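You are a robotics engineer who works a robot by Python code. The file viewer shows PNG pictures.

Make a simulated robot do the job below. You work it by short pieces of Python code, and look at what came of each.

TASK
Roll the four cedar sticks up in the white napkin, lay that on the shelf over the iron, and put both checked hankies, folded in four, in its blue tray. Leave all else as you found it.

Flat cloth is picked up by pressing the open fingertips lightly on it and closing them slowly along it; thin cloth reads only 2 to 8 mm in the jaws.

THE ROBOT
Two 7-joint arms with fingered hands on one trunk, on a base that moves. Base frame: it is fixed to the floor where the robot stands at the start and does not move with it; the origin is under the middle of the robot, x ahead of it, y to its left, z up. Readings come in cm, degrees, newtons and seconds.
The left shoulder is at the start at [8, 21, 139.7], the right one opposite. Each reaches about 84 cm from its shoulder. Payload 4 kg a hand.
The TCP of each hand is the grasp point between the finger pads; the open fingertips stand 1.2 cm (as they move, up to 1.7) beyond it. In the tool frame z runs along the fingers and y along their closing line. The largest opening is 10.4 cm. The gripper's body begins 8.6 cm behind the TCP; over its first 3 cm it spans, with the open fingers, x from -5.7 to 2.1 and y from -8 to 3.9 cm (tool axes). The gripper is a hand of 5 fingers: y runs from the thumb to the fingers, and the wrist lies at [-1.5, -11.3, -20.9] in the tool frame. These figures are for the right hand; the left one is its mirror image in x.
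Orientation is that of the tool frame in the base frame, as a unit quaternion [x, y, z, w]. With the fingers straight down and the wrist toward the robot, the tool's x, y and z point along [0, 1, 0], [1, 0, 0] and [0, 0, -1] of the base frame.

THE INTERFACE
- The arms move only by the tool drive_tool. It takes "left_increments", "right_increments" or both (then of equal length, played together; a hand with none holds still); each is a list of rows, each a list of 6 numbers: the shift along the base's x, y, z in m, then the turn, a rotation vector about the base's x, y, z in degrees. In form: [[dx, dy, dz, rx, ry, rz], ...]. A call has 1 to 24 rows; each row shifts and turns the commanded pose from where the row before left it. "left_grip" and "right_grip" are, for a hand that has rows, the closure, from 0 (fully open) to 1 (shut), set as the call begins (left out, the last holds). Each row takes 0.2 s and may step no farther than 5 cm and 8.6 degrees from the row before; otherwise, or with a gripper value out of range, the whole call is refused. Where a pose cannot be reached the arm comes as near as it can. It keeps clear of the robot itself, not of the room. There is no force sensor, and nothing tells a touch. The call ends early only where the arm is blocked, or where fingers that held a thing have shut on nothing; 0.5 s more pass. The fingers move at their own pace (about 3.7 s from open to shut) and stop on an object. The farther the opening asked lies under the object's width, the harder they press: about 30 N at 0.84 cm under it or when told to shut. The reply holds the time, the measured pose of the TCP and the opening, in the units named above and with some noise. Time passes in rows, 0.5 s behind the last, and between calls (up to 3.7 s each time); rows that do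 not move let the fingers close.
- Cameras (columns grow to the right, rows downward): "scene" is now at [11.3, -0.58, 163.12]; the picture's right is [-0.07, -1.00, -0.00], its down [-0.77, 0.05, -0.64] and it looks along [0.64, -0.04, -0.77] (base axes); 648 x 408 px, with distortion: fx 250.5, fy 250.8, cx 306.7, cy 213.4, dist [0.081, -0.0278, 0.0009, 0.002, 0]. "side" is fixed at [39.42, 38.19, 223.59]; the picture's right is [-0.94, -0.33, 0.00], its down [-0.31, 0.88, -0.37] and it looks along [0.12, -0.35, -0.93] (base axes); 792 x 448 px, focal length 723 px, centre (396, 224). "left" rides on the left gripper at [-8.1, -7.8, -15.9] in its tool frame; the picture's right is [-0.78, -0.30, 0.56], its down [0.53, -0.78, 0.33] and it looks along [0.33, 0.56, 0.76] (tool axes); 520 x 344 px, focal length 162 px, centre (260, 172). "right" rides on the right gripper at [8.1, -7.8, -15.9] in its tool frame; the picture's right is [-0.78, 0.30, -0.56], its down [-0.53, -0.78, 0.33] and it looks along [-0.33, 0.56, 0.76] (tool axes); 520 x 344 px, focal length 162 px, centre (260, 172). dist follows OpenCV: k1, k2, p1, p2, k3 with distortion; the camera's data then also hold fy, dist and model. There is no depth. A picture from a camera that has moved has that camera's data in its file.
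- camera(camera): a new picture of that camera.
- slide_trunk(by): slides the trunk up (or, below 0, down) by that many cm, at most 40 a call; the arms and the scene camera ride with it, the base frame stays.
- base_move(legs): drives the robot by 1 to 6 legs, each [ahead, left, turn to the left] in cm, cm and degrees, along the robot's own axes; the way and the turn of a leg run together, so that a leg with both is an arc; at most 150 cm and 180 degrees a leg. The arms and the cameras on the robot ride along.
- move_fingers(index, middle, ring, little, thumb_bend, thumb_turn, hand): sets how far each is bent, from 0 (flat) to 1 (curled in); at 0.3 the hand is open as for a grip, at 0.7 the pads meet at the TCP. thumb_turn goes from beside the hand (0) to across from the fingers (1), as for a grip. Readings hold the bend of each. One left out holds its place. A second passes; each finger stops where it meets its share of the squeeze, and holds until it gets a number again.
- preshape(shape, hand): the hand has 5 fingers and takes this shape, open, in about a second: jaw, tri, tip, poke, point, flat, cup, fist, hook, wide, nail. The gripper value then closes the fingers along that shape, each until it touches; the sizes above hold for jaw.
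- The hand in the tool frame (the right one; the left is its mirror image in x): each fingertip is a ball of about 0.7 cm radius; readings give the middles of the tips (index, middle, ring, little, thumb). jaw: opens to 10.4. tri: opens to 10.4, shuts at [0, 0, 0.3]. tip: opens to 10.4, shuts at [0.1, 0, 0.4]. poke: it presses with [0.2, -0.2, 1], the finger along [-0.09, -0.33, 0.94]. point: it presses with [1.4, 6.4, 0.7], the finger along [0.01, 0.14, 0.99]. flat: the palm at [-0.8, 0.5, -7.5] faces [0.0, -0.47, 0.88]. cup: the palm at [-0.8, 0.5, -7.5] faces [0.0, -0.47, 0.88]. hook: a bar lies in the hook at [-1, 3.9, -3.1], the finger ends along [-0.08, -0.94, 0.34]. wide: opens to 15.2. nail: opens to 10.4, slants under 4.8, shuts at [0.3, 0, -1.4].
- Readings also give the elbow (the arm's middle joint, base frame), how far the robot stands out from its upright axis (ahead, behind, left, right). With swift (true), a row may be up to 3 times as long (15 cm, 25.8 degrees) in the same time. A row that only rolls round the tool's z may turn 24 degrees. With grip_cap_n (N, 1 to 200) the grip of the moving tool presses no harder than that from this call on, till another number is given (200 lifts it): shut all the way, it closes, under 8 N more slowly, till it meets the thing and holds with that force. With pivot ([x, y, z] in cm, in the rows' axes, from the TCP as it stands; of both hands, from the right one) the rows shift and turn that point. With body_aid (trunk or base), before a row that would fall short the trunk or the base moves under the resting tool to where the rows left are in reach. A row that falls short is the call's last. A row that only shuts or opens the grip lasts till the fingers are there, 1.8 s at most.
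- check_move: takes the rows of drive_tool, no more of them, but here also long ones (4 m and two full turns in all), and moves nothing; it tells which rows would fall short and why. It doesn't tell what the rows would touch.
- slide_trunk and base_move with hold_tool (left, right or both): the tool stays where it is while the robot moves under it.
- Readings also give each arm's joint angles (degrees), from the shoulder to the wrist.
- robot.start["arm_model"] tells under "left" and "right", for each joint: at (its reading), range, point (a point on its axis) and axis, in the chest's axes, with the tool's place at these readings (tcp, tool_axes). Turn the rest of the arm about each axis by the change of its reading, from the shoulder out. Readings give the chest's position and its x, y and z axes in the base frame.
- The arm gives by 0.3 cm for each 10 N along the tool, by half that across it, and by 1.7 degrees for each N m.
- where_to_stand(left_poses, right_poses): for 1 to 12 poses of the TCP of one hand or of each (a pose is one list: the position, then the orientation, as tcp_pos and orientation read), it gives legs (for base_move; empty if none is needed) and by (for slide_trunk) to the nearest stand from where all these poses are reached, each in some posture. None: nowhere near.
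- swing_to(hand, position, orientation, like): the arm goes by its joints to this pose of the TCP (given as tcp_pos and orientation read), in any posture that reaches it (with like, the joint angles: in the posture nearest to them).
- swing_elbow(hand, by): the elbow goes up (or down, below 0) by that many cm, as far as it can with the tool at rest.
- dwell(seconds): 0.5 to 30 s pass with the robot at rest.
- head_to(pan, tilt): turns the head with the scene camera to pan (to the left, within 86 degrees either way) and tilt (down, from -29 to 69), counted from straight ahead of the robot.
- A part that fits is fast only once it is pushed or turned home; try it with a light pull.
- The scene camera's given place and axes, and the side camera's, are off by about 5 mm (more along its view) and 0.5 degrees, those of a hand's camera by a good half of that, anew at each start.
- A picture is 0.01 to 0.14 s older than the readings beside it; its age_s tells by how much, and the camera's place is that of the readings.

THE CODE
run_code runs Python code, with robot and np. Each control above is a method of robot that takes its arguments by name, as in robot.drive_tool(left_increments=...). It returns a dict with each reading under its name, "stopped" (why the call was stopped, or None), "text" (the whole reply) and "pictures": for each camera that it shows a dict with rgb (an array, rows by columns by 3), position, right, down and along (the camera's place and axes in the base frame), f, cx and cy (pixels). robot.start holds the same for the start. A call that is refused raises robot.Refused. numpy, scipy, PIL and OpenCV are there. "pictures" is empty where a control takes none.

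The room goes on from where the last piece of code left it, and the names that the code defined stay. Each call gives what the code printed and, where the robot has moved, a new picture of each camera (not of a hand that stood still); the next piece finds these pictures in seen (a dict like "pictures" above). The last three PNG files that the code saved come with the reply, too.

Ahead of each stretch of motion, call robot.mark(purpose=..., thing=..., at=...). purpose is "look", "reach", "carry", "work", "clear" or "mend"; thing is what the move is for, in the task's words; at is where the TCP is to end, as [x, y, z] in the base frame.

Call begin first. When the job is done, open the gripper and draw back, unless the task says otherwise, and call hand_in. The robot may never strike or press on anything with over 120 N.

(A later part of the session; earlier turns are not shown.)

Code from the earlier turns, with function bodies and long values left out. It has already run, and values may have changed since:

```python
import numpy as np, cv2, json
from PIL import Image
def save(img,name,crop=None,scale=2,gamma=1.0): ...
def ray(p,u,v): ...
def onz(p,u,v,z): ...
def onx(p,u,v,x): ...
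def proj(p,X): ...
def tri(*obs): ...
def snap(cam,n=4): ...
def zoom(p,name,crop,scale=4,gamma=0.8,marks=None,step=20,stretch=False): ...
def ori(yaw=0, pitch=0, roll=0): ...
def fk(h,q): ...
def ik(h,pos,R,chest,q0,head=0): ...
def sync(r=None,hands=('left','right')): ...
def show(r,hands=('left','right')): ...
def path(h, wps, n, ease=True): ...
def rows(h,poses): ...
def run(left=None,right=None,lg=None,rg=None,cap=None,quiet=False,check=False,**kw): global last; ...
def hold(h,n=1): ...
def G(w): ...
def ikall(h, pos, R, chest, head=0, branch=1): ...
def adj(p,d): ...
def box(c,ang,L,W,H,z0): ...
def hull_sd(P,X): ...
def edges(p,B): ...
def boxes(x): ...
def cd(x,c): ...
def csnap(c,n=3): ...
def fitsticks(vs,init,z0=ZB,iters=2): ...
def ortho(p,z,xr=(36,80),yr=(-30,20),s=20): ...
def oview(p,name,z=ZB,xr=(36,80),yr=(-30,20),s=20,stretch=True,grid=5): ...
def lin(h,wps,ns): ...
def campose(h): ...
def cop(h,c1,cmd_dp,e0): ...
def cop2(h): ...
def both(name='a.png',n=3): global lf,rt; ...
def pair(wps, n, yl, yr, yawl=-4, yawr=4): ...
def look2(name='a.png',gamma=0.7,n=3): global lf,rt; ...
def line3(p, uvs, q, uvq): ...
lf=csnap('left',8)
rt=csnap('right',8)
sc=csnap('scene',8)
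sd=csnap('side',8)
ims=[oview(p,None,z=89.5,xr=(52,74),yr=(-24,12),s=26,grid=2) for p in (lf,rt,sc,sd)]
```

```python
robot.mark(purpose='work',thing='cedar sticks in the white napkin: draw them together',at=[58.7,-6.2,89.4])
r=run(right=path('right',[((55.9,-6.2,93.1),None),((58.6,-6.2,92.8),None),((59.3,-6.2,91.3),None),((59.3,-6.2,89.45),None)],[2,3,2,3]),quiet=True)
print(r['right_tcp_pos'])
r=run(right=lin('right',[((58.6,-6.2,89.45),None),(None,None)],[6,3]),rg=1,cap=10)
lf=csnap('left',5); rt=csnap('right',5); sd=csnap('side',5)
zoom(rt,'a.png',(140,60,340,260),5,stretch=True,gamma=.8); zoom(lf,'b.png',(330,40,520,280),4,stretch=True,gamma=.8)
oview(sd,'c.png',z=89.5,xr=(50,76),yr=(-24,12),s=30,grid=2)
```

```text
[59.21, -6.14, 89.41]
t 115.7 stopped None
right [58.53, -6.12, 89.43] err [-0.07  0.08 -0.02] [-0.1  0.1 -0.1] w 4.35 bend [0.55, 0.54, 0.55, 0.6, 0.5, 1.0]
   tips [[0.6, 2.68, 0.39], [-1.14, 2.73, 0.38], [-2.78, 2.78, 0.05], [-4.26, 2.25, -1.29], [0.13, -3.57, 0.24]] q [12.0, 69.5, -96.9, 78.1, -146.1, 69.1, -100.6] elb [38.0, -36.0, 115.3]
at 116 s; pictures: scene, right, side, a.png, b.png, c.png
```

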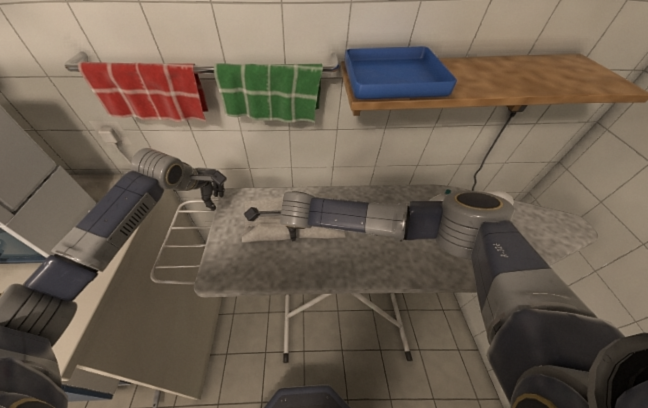

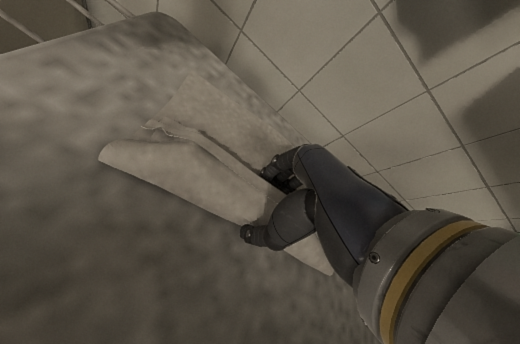

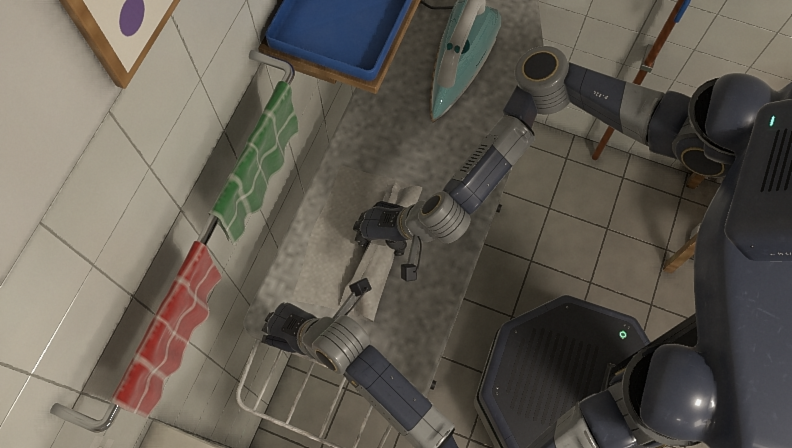

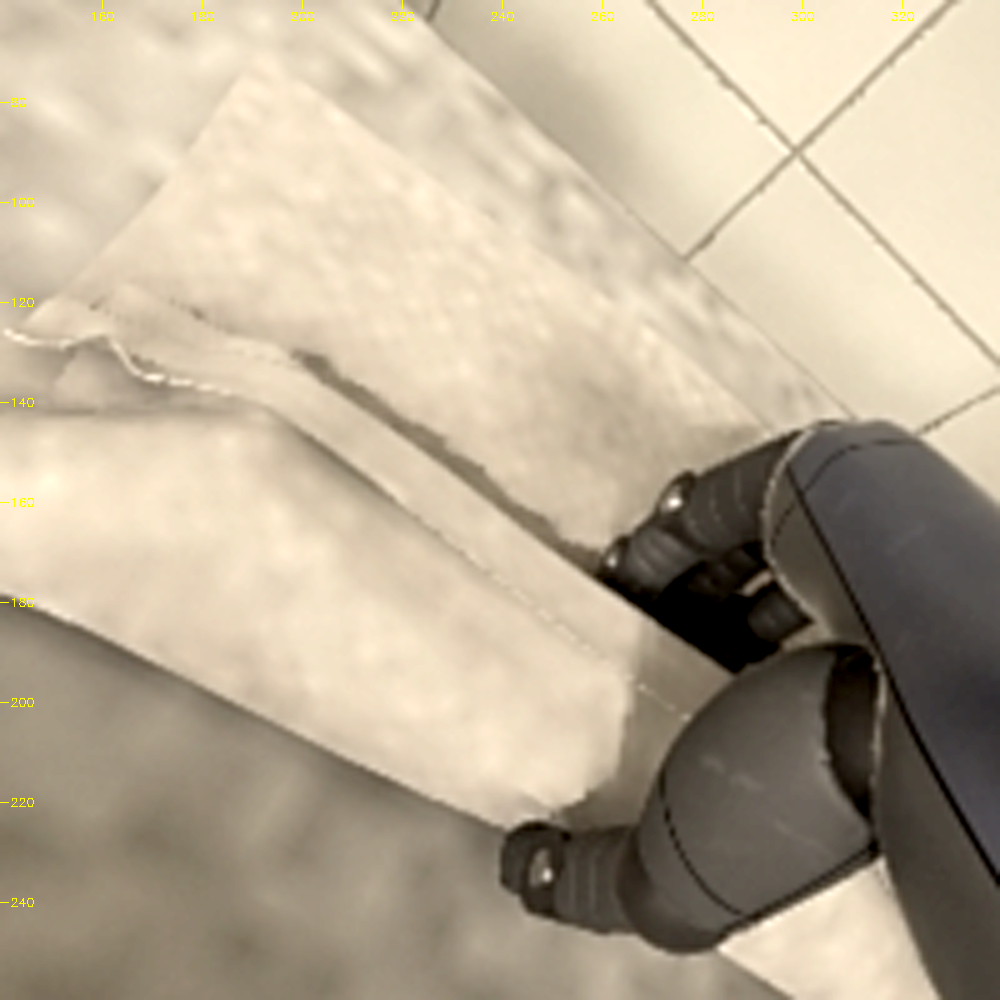

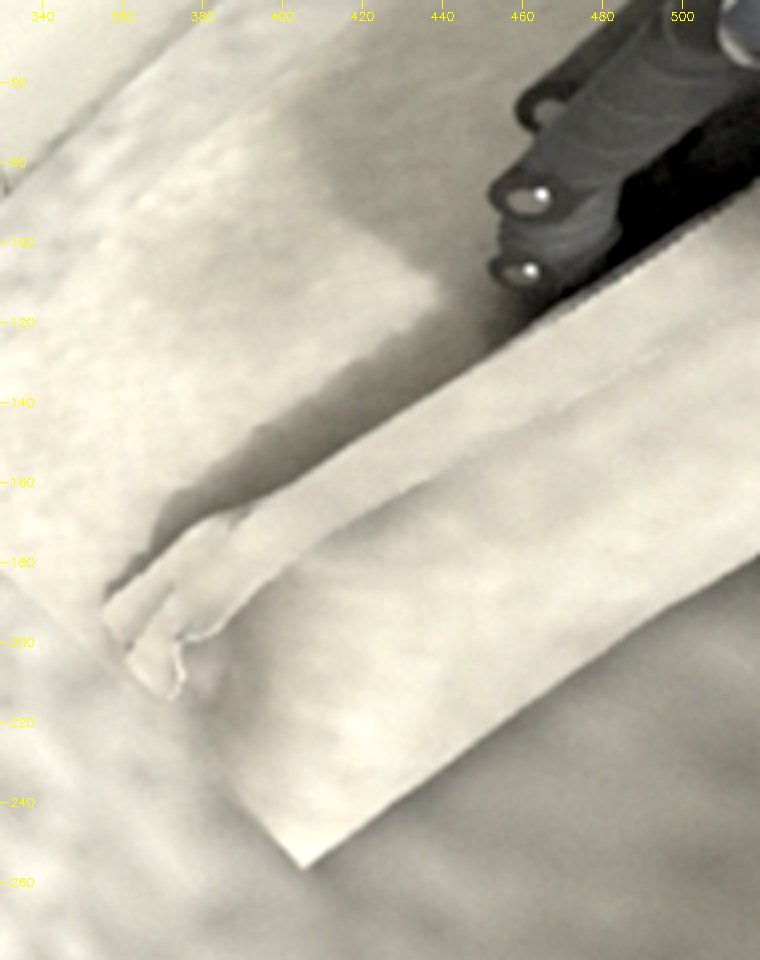

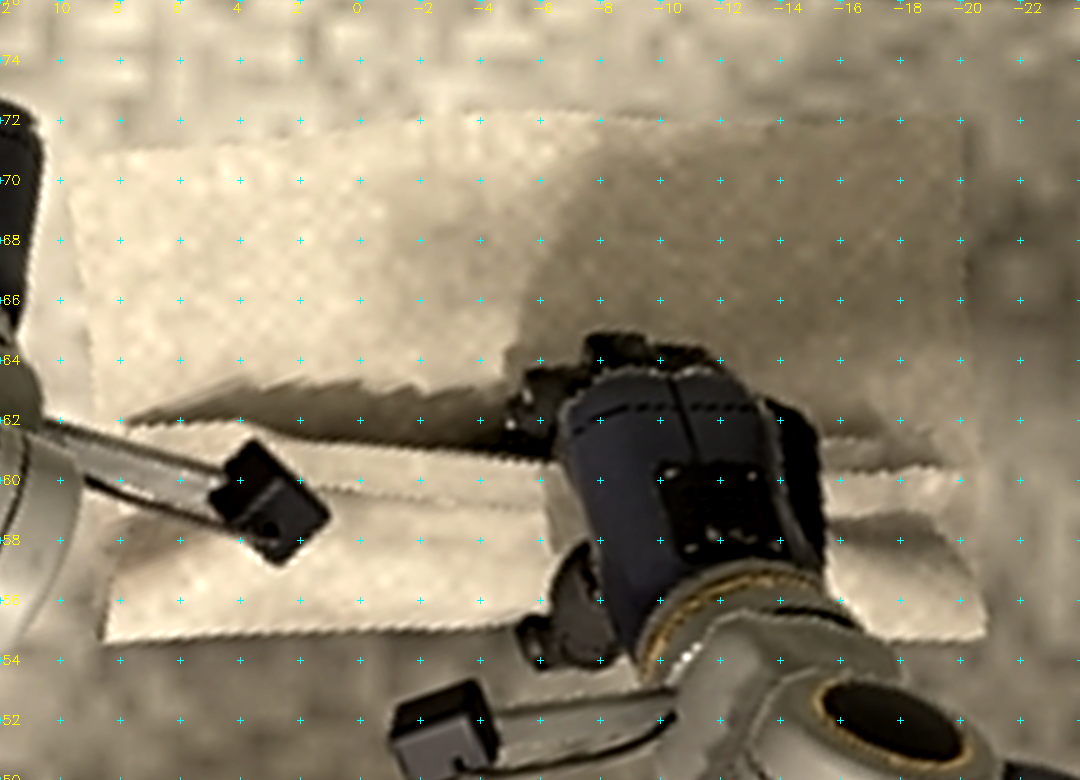

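```python
robot.mark(purpose='work',thing='white napkin: brush its hem open over the cedar sticks',at=[66,-6.2,91.5])
r=run(right=lin('right',[((59.2,-6.2,89.5),None)],[3]),rg=G(6.4),quiet=True)
r=run(right=path('right',[((59.0,-6.2,91.5),None),((60.2,-6.2,93.0),None),((61.5,-6.2,93.0),None),((61.7,-6.2,92.3),None)],[2,2,1,2]))
lf=csnap('left',8); rt=csnap('right',8); sc=csnap('scene',8); sd=csnap('side',8)
ims=[oview(p,None,z=91,xr=(52,68),yr=(-24,12),s=26,grid=2) for p in (lf,rt,sc,sd)]
Image.fromarray(np.vstack([np.hstack(ims[:2]),np.hstack(ims[2:])])).save('a.png')
zoom(rt,'b.png',(100,100,300,300),5,stretch=True,gamma=.8)
print(lf['position'],rt['position'])
```

```text
t 119.2 stopped None
right [61.53, -6.21, 92.25] err [-0.17 -0.01 -0.05] [-0.1  0.2 -0.1] w 6.45 bend [0.45, 0.45, 0.46, 0.45, 0.45, 0.99]
   tips [[0.67, 3.84, 0.39], [-1.08, 3.84, 0.41], [-2.75, 3.81, -0.02], [-4.12, 4.22, -1.24], [0.04, -4.08, 0.26]] q [10.7, 72.5, -93.1, 73.4, -141.7, 68.5, -106.3] elb [38.6, -35.4, 116.9]
[ 56.63957703   9.37661908 110.81784754] [ 53.56333498   1.8854201  108.4079571 ]
at 119 s; pictures: scene, right, side, a.png, b.png
```

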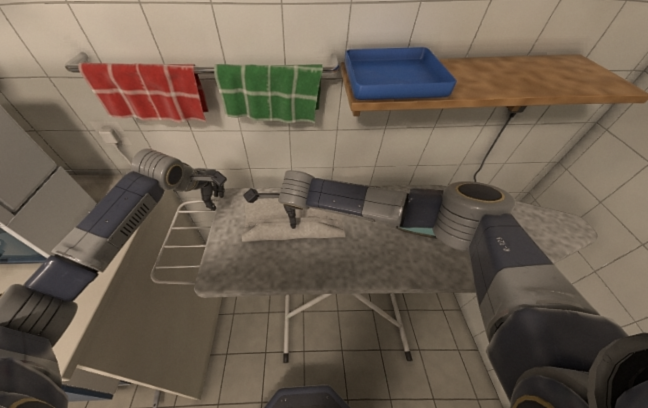

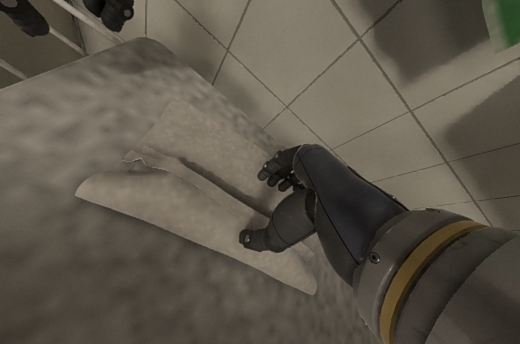

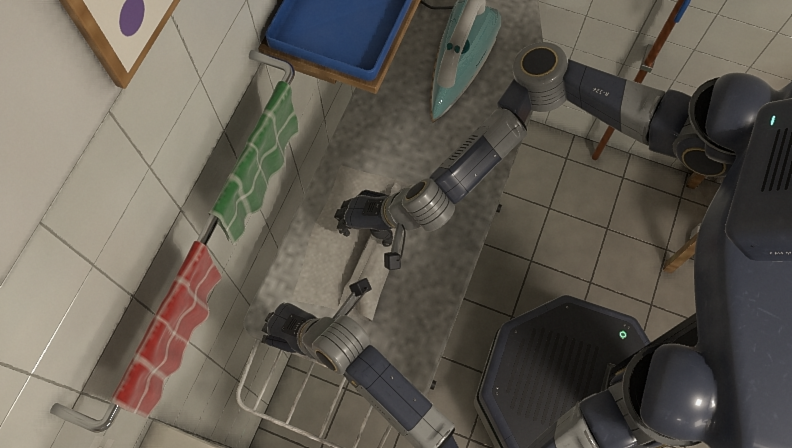

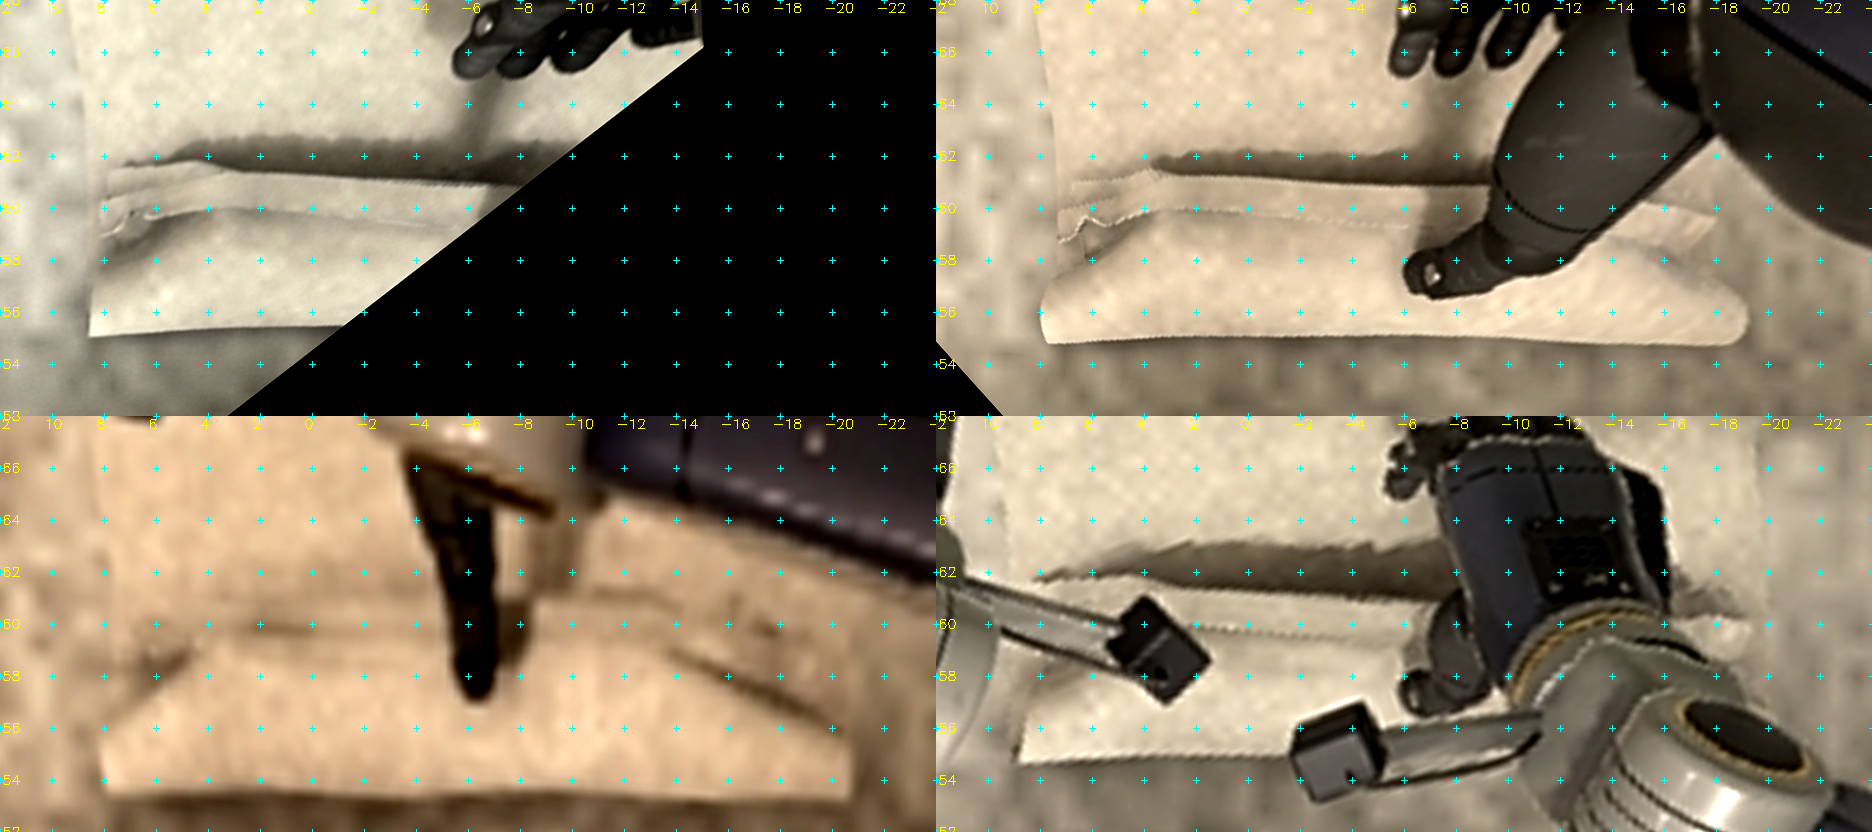

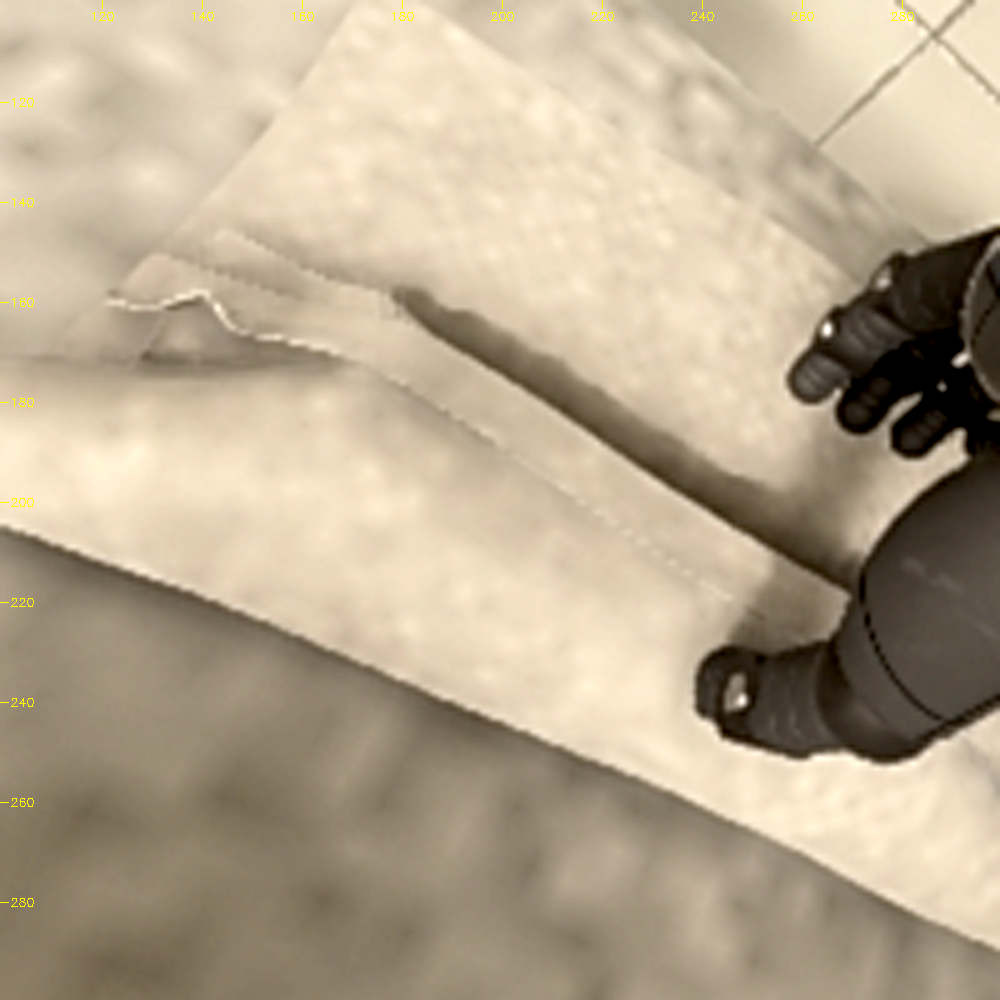

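```python
r=run(right=lin('right',[((63.6,-6.2,92.35),None)],[4]))
def hemview():
    global lf,rt,sc,sd
    lf=csnap('left',4); rt=csnap('right',4); sc=csnap('scene',4); sd=csnap('side',4)
    ims=[oview(p,None,z=90.5,xr=(52,68),yr=(-24,12),s=26,grid=2) for p in (lf,rt,sc,sd)]
    Image.fromarray(np.vstack([np.hstack(ims[:2]),np.hstack(ims[2:])])).save('a.png')
hemview(); zoom(rt,'b.png',(100,100,300,300),5,stretch=True,gamma=.8)
```

```text
t 120.4 stopped None
right [63.48, -6.2, 92.34] err [-0.12  0.   -0.01] [ 0.   0.2 -0.1] w 6.37 bend [0.45, 0.45, 0.46, 0.45, 0.46, 0.99]
   tips [[0.67, 3.84, 0.39], [-1.08, 3.84, 0.41], [-2.75, 3.81, -0.02], [-4.12, 4.22, -1.24], [-0.04, -3.98, 0.29]] q [9.1, 73.3, -92.3, 68.5, -139.9, 66.2, -109.2] elb [38.9, -34.6, 117.2]
at 120 s; pictures: scene, right, side, a.png, b.png
```

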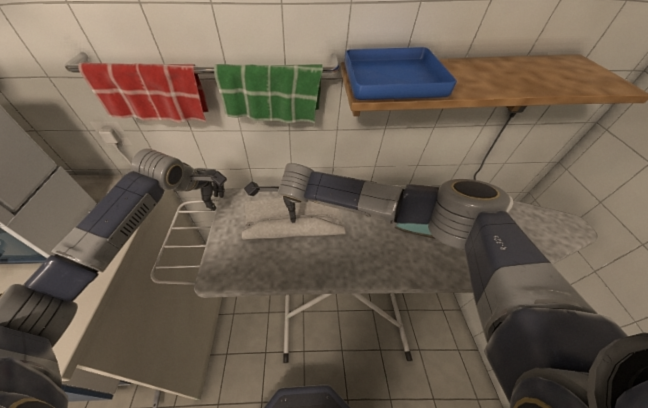

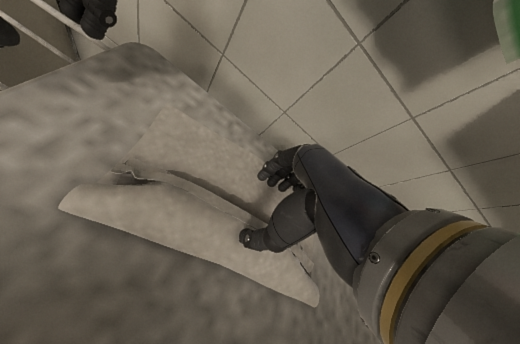

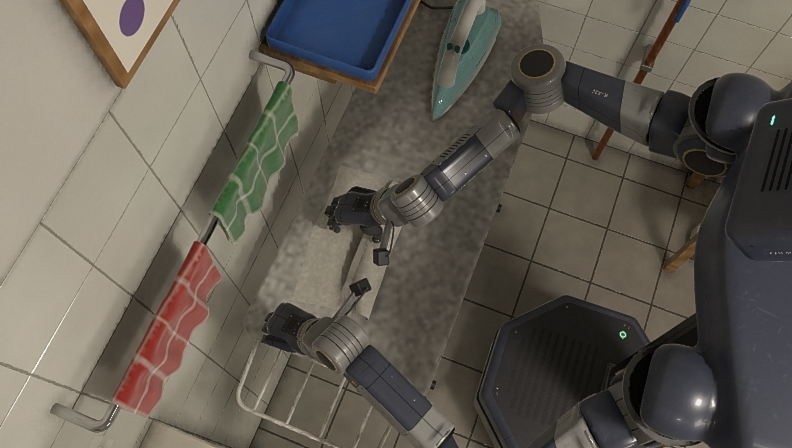

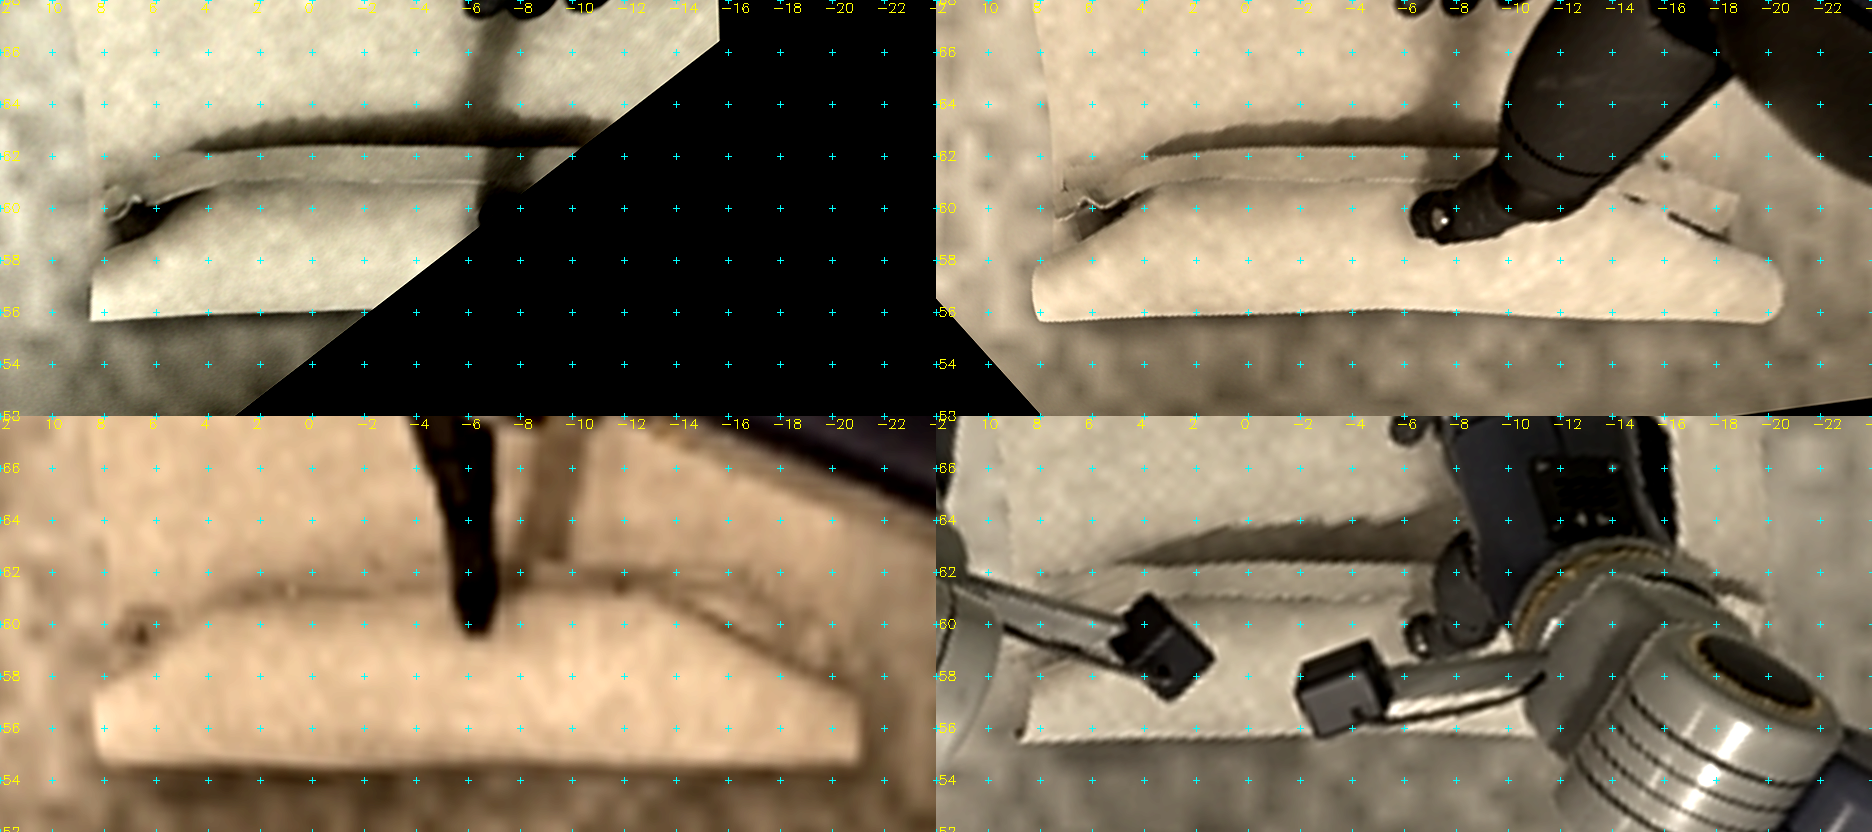

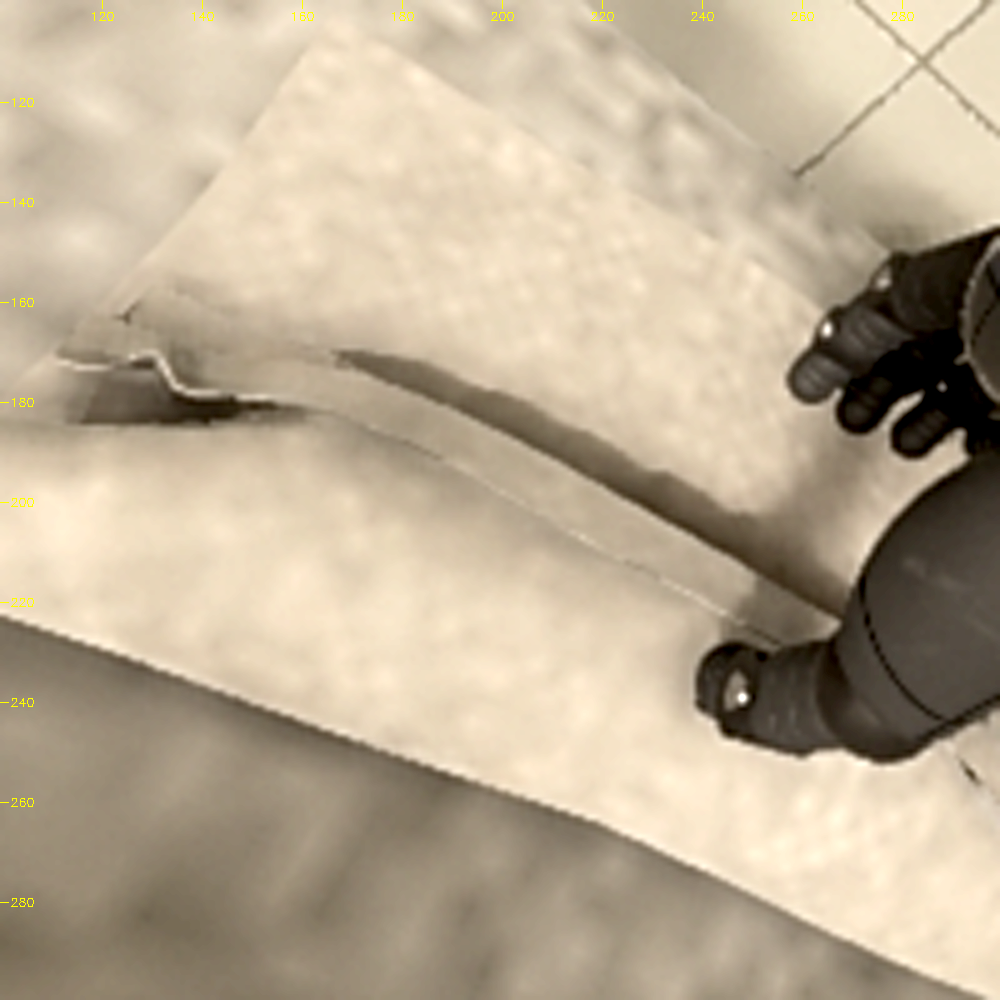

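```python
def th(x,z): return ((x+4.1,-6.2,z+0.29),None)
r=run(right=lin('right',[th(59.5,92.45),th(60.6,92.15),th(61.25,91.45),th(61.9,90.7),th(62.9,89.95),th(64.6,89.5)],[1,2,2,2,2,3]))
hemview(); zoom(rt,'b.png',(60,120,320,344),4,stretch=True,gamma=.8)
```

```text
t 123.4 stopped None
right [68.39, -6.05, 90.63] err [-0.31  0.15  0.84] [0.2 1.5 0.2] w 6.99 bend [0.45, 0.45, 0.46, 0.45, 0.41, 0.99]
   tips [[0.67, 3.84, 0.39], [-1.08, 3.84, 0.41], [-2.75, 3.81, -0.02], [-4.12, 4.22, -1.24], [-0.11, -4.88, 0.15]] q [2.1, 73.2, -90.2, 49.6, -133.7, 57.6, -119.5] elb [39.5, -31.2, 117.1]
at 125 s; pictures: scene, right, side, a.png, b.png
```

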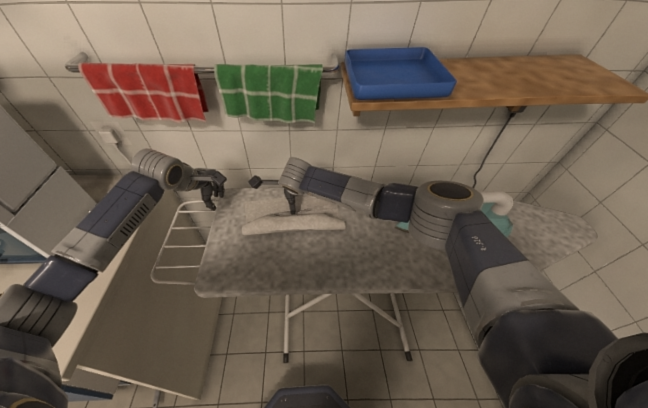

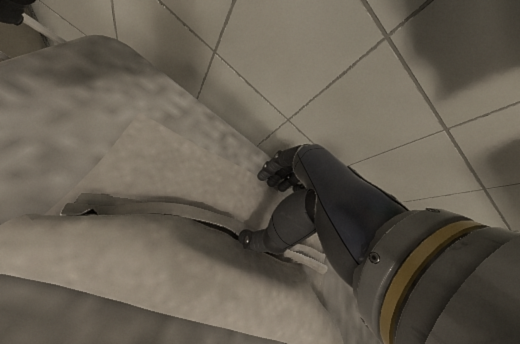

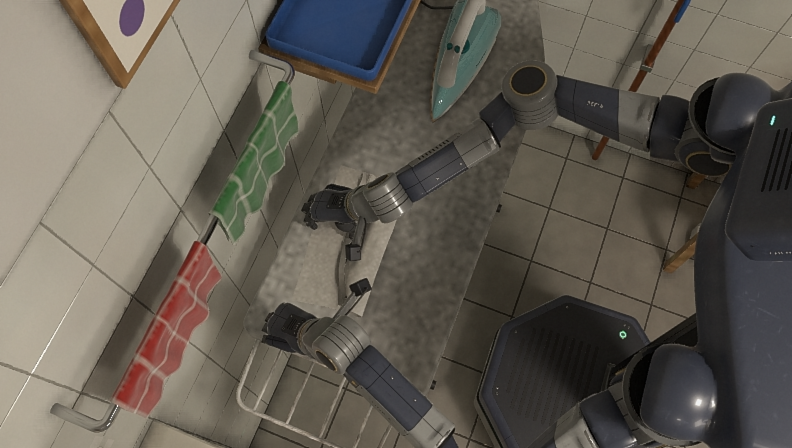

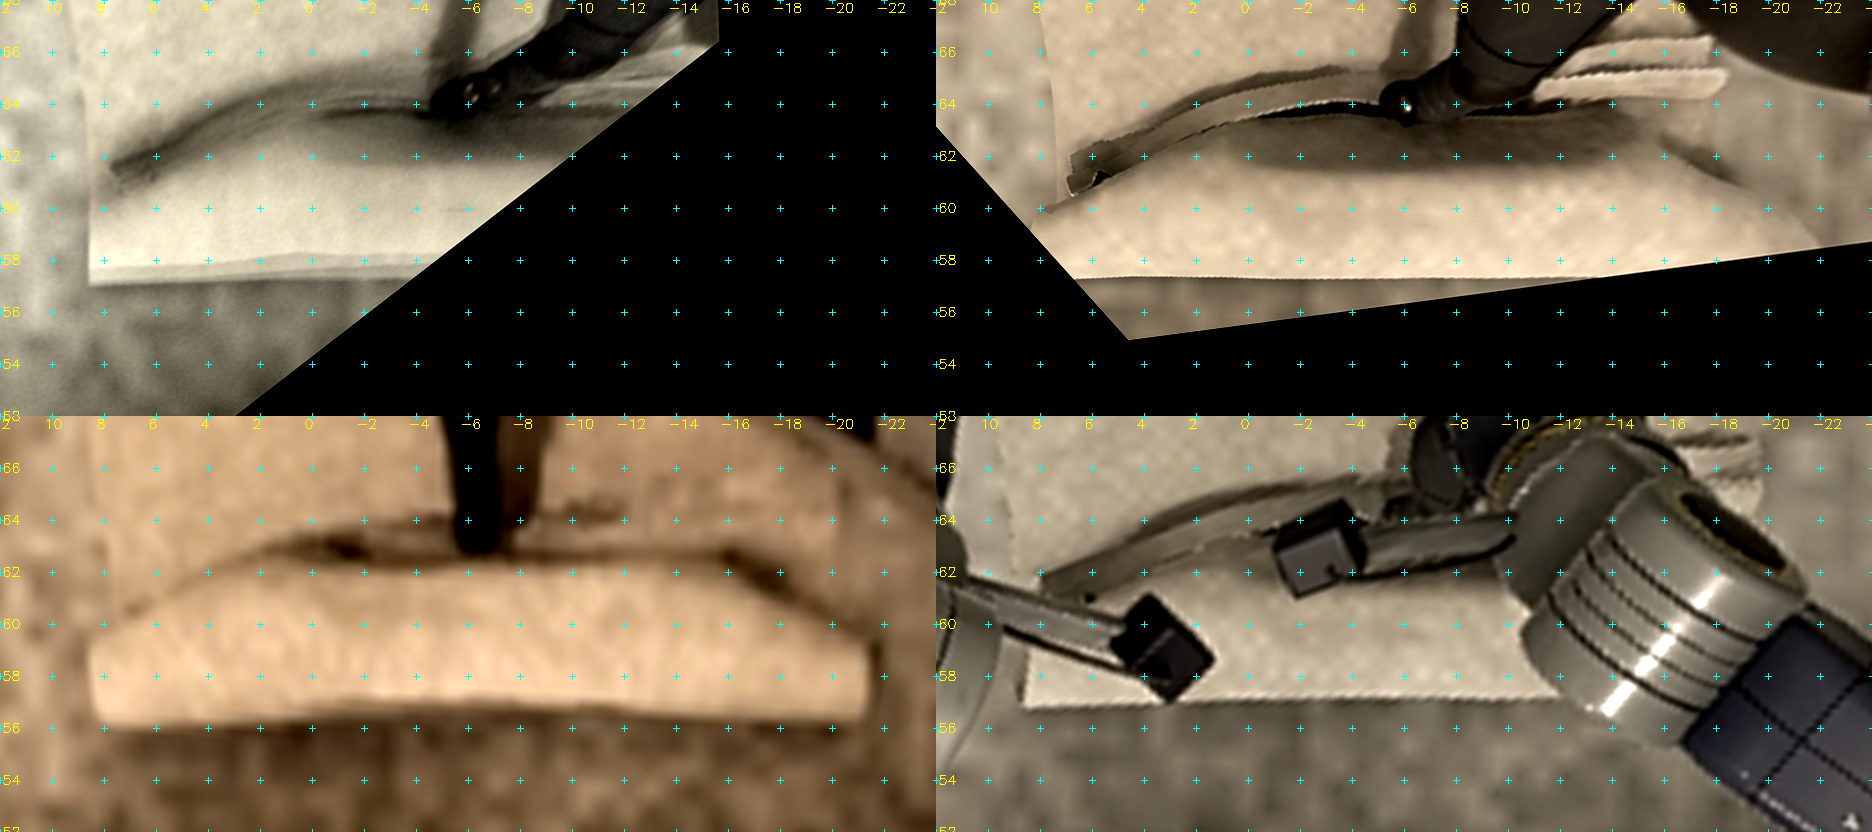

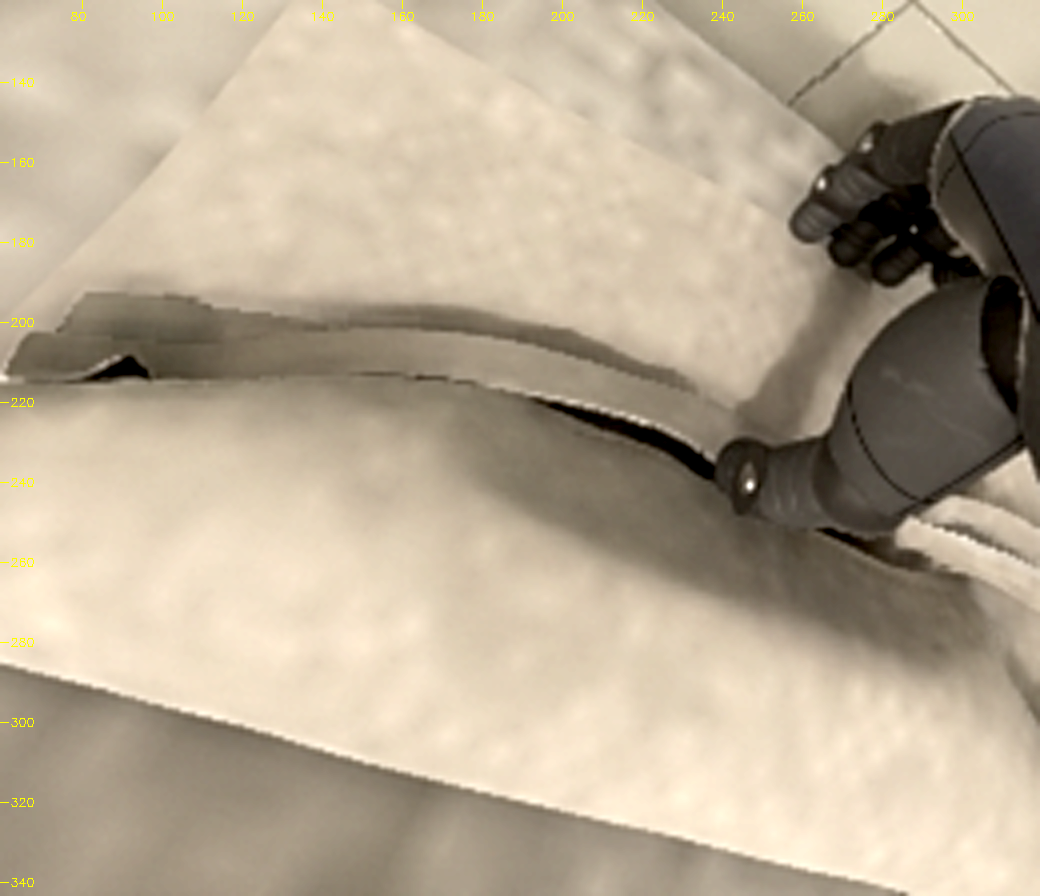

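```python
robot.mark(purpose='mend',thing='white napkin: lift off the bundle',at=[65,-17,95])
r=run(right=path('right',[((68.3,-6.2,93.5),None),((66,-14,95),ori(3,0)),((64.5,-18,94),ori(4,0))],[3,3,3]),rg=G(4.0))
lf=csnap('left',6); rt=csnap('right',6); sc=csnap('scene',6); sd=csnap('side',6)
ims=[oview(p,None,z=89,xr=(54,74),yr=(-24,12),s=26,grid=2) for p in (lf,rt,sc,sd)]
Image.fromarray(np.vstack([np.hstack(ims[:2]),np.hstack(ims[2:])])).save('a.png')
zoom(rt,'b.png',(0,0,320,300),4,stretch=True,gamma=.8); zoom(lf,'c.png',(290,30,520,280),5,stretch=True,gamma=.8)
```

```text
t 127.0 stopped None
right [64.34, -18.1, 93.92] err [-0.16 -0.1  -0.08] [-0.   0.2 -0.1] w 4.05 bend [0.55, 0.54, 0.54, 0.55, 0.55, 1.0]
   tips [[0.63, 2.67, 0.46], [-1.13, 2.84, 0.4], [-2.74, 2.84, 0.07], [-4.16, 2.99, -1.21], [0.03, -2.68, 0.37]] q [30.0, 74.2, -92.8, 78.4, -134.7, 60.0, -125.0] elb [34.8, -44.3, 117.5]
at 127 s; pictures: scene, right, side, a.png, b.png, c.png
```

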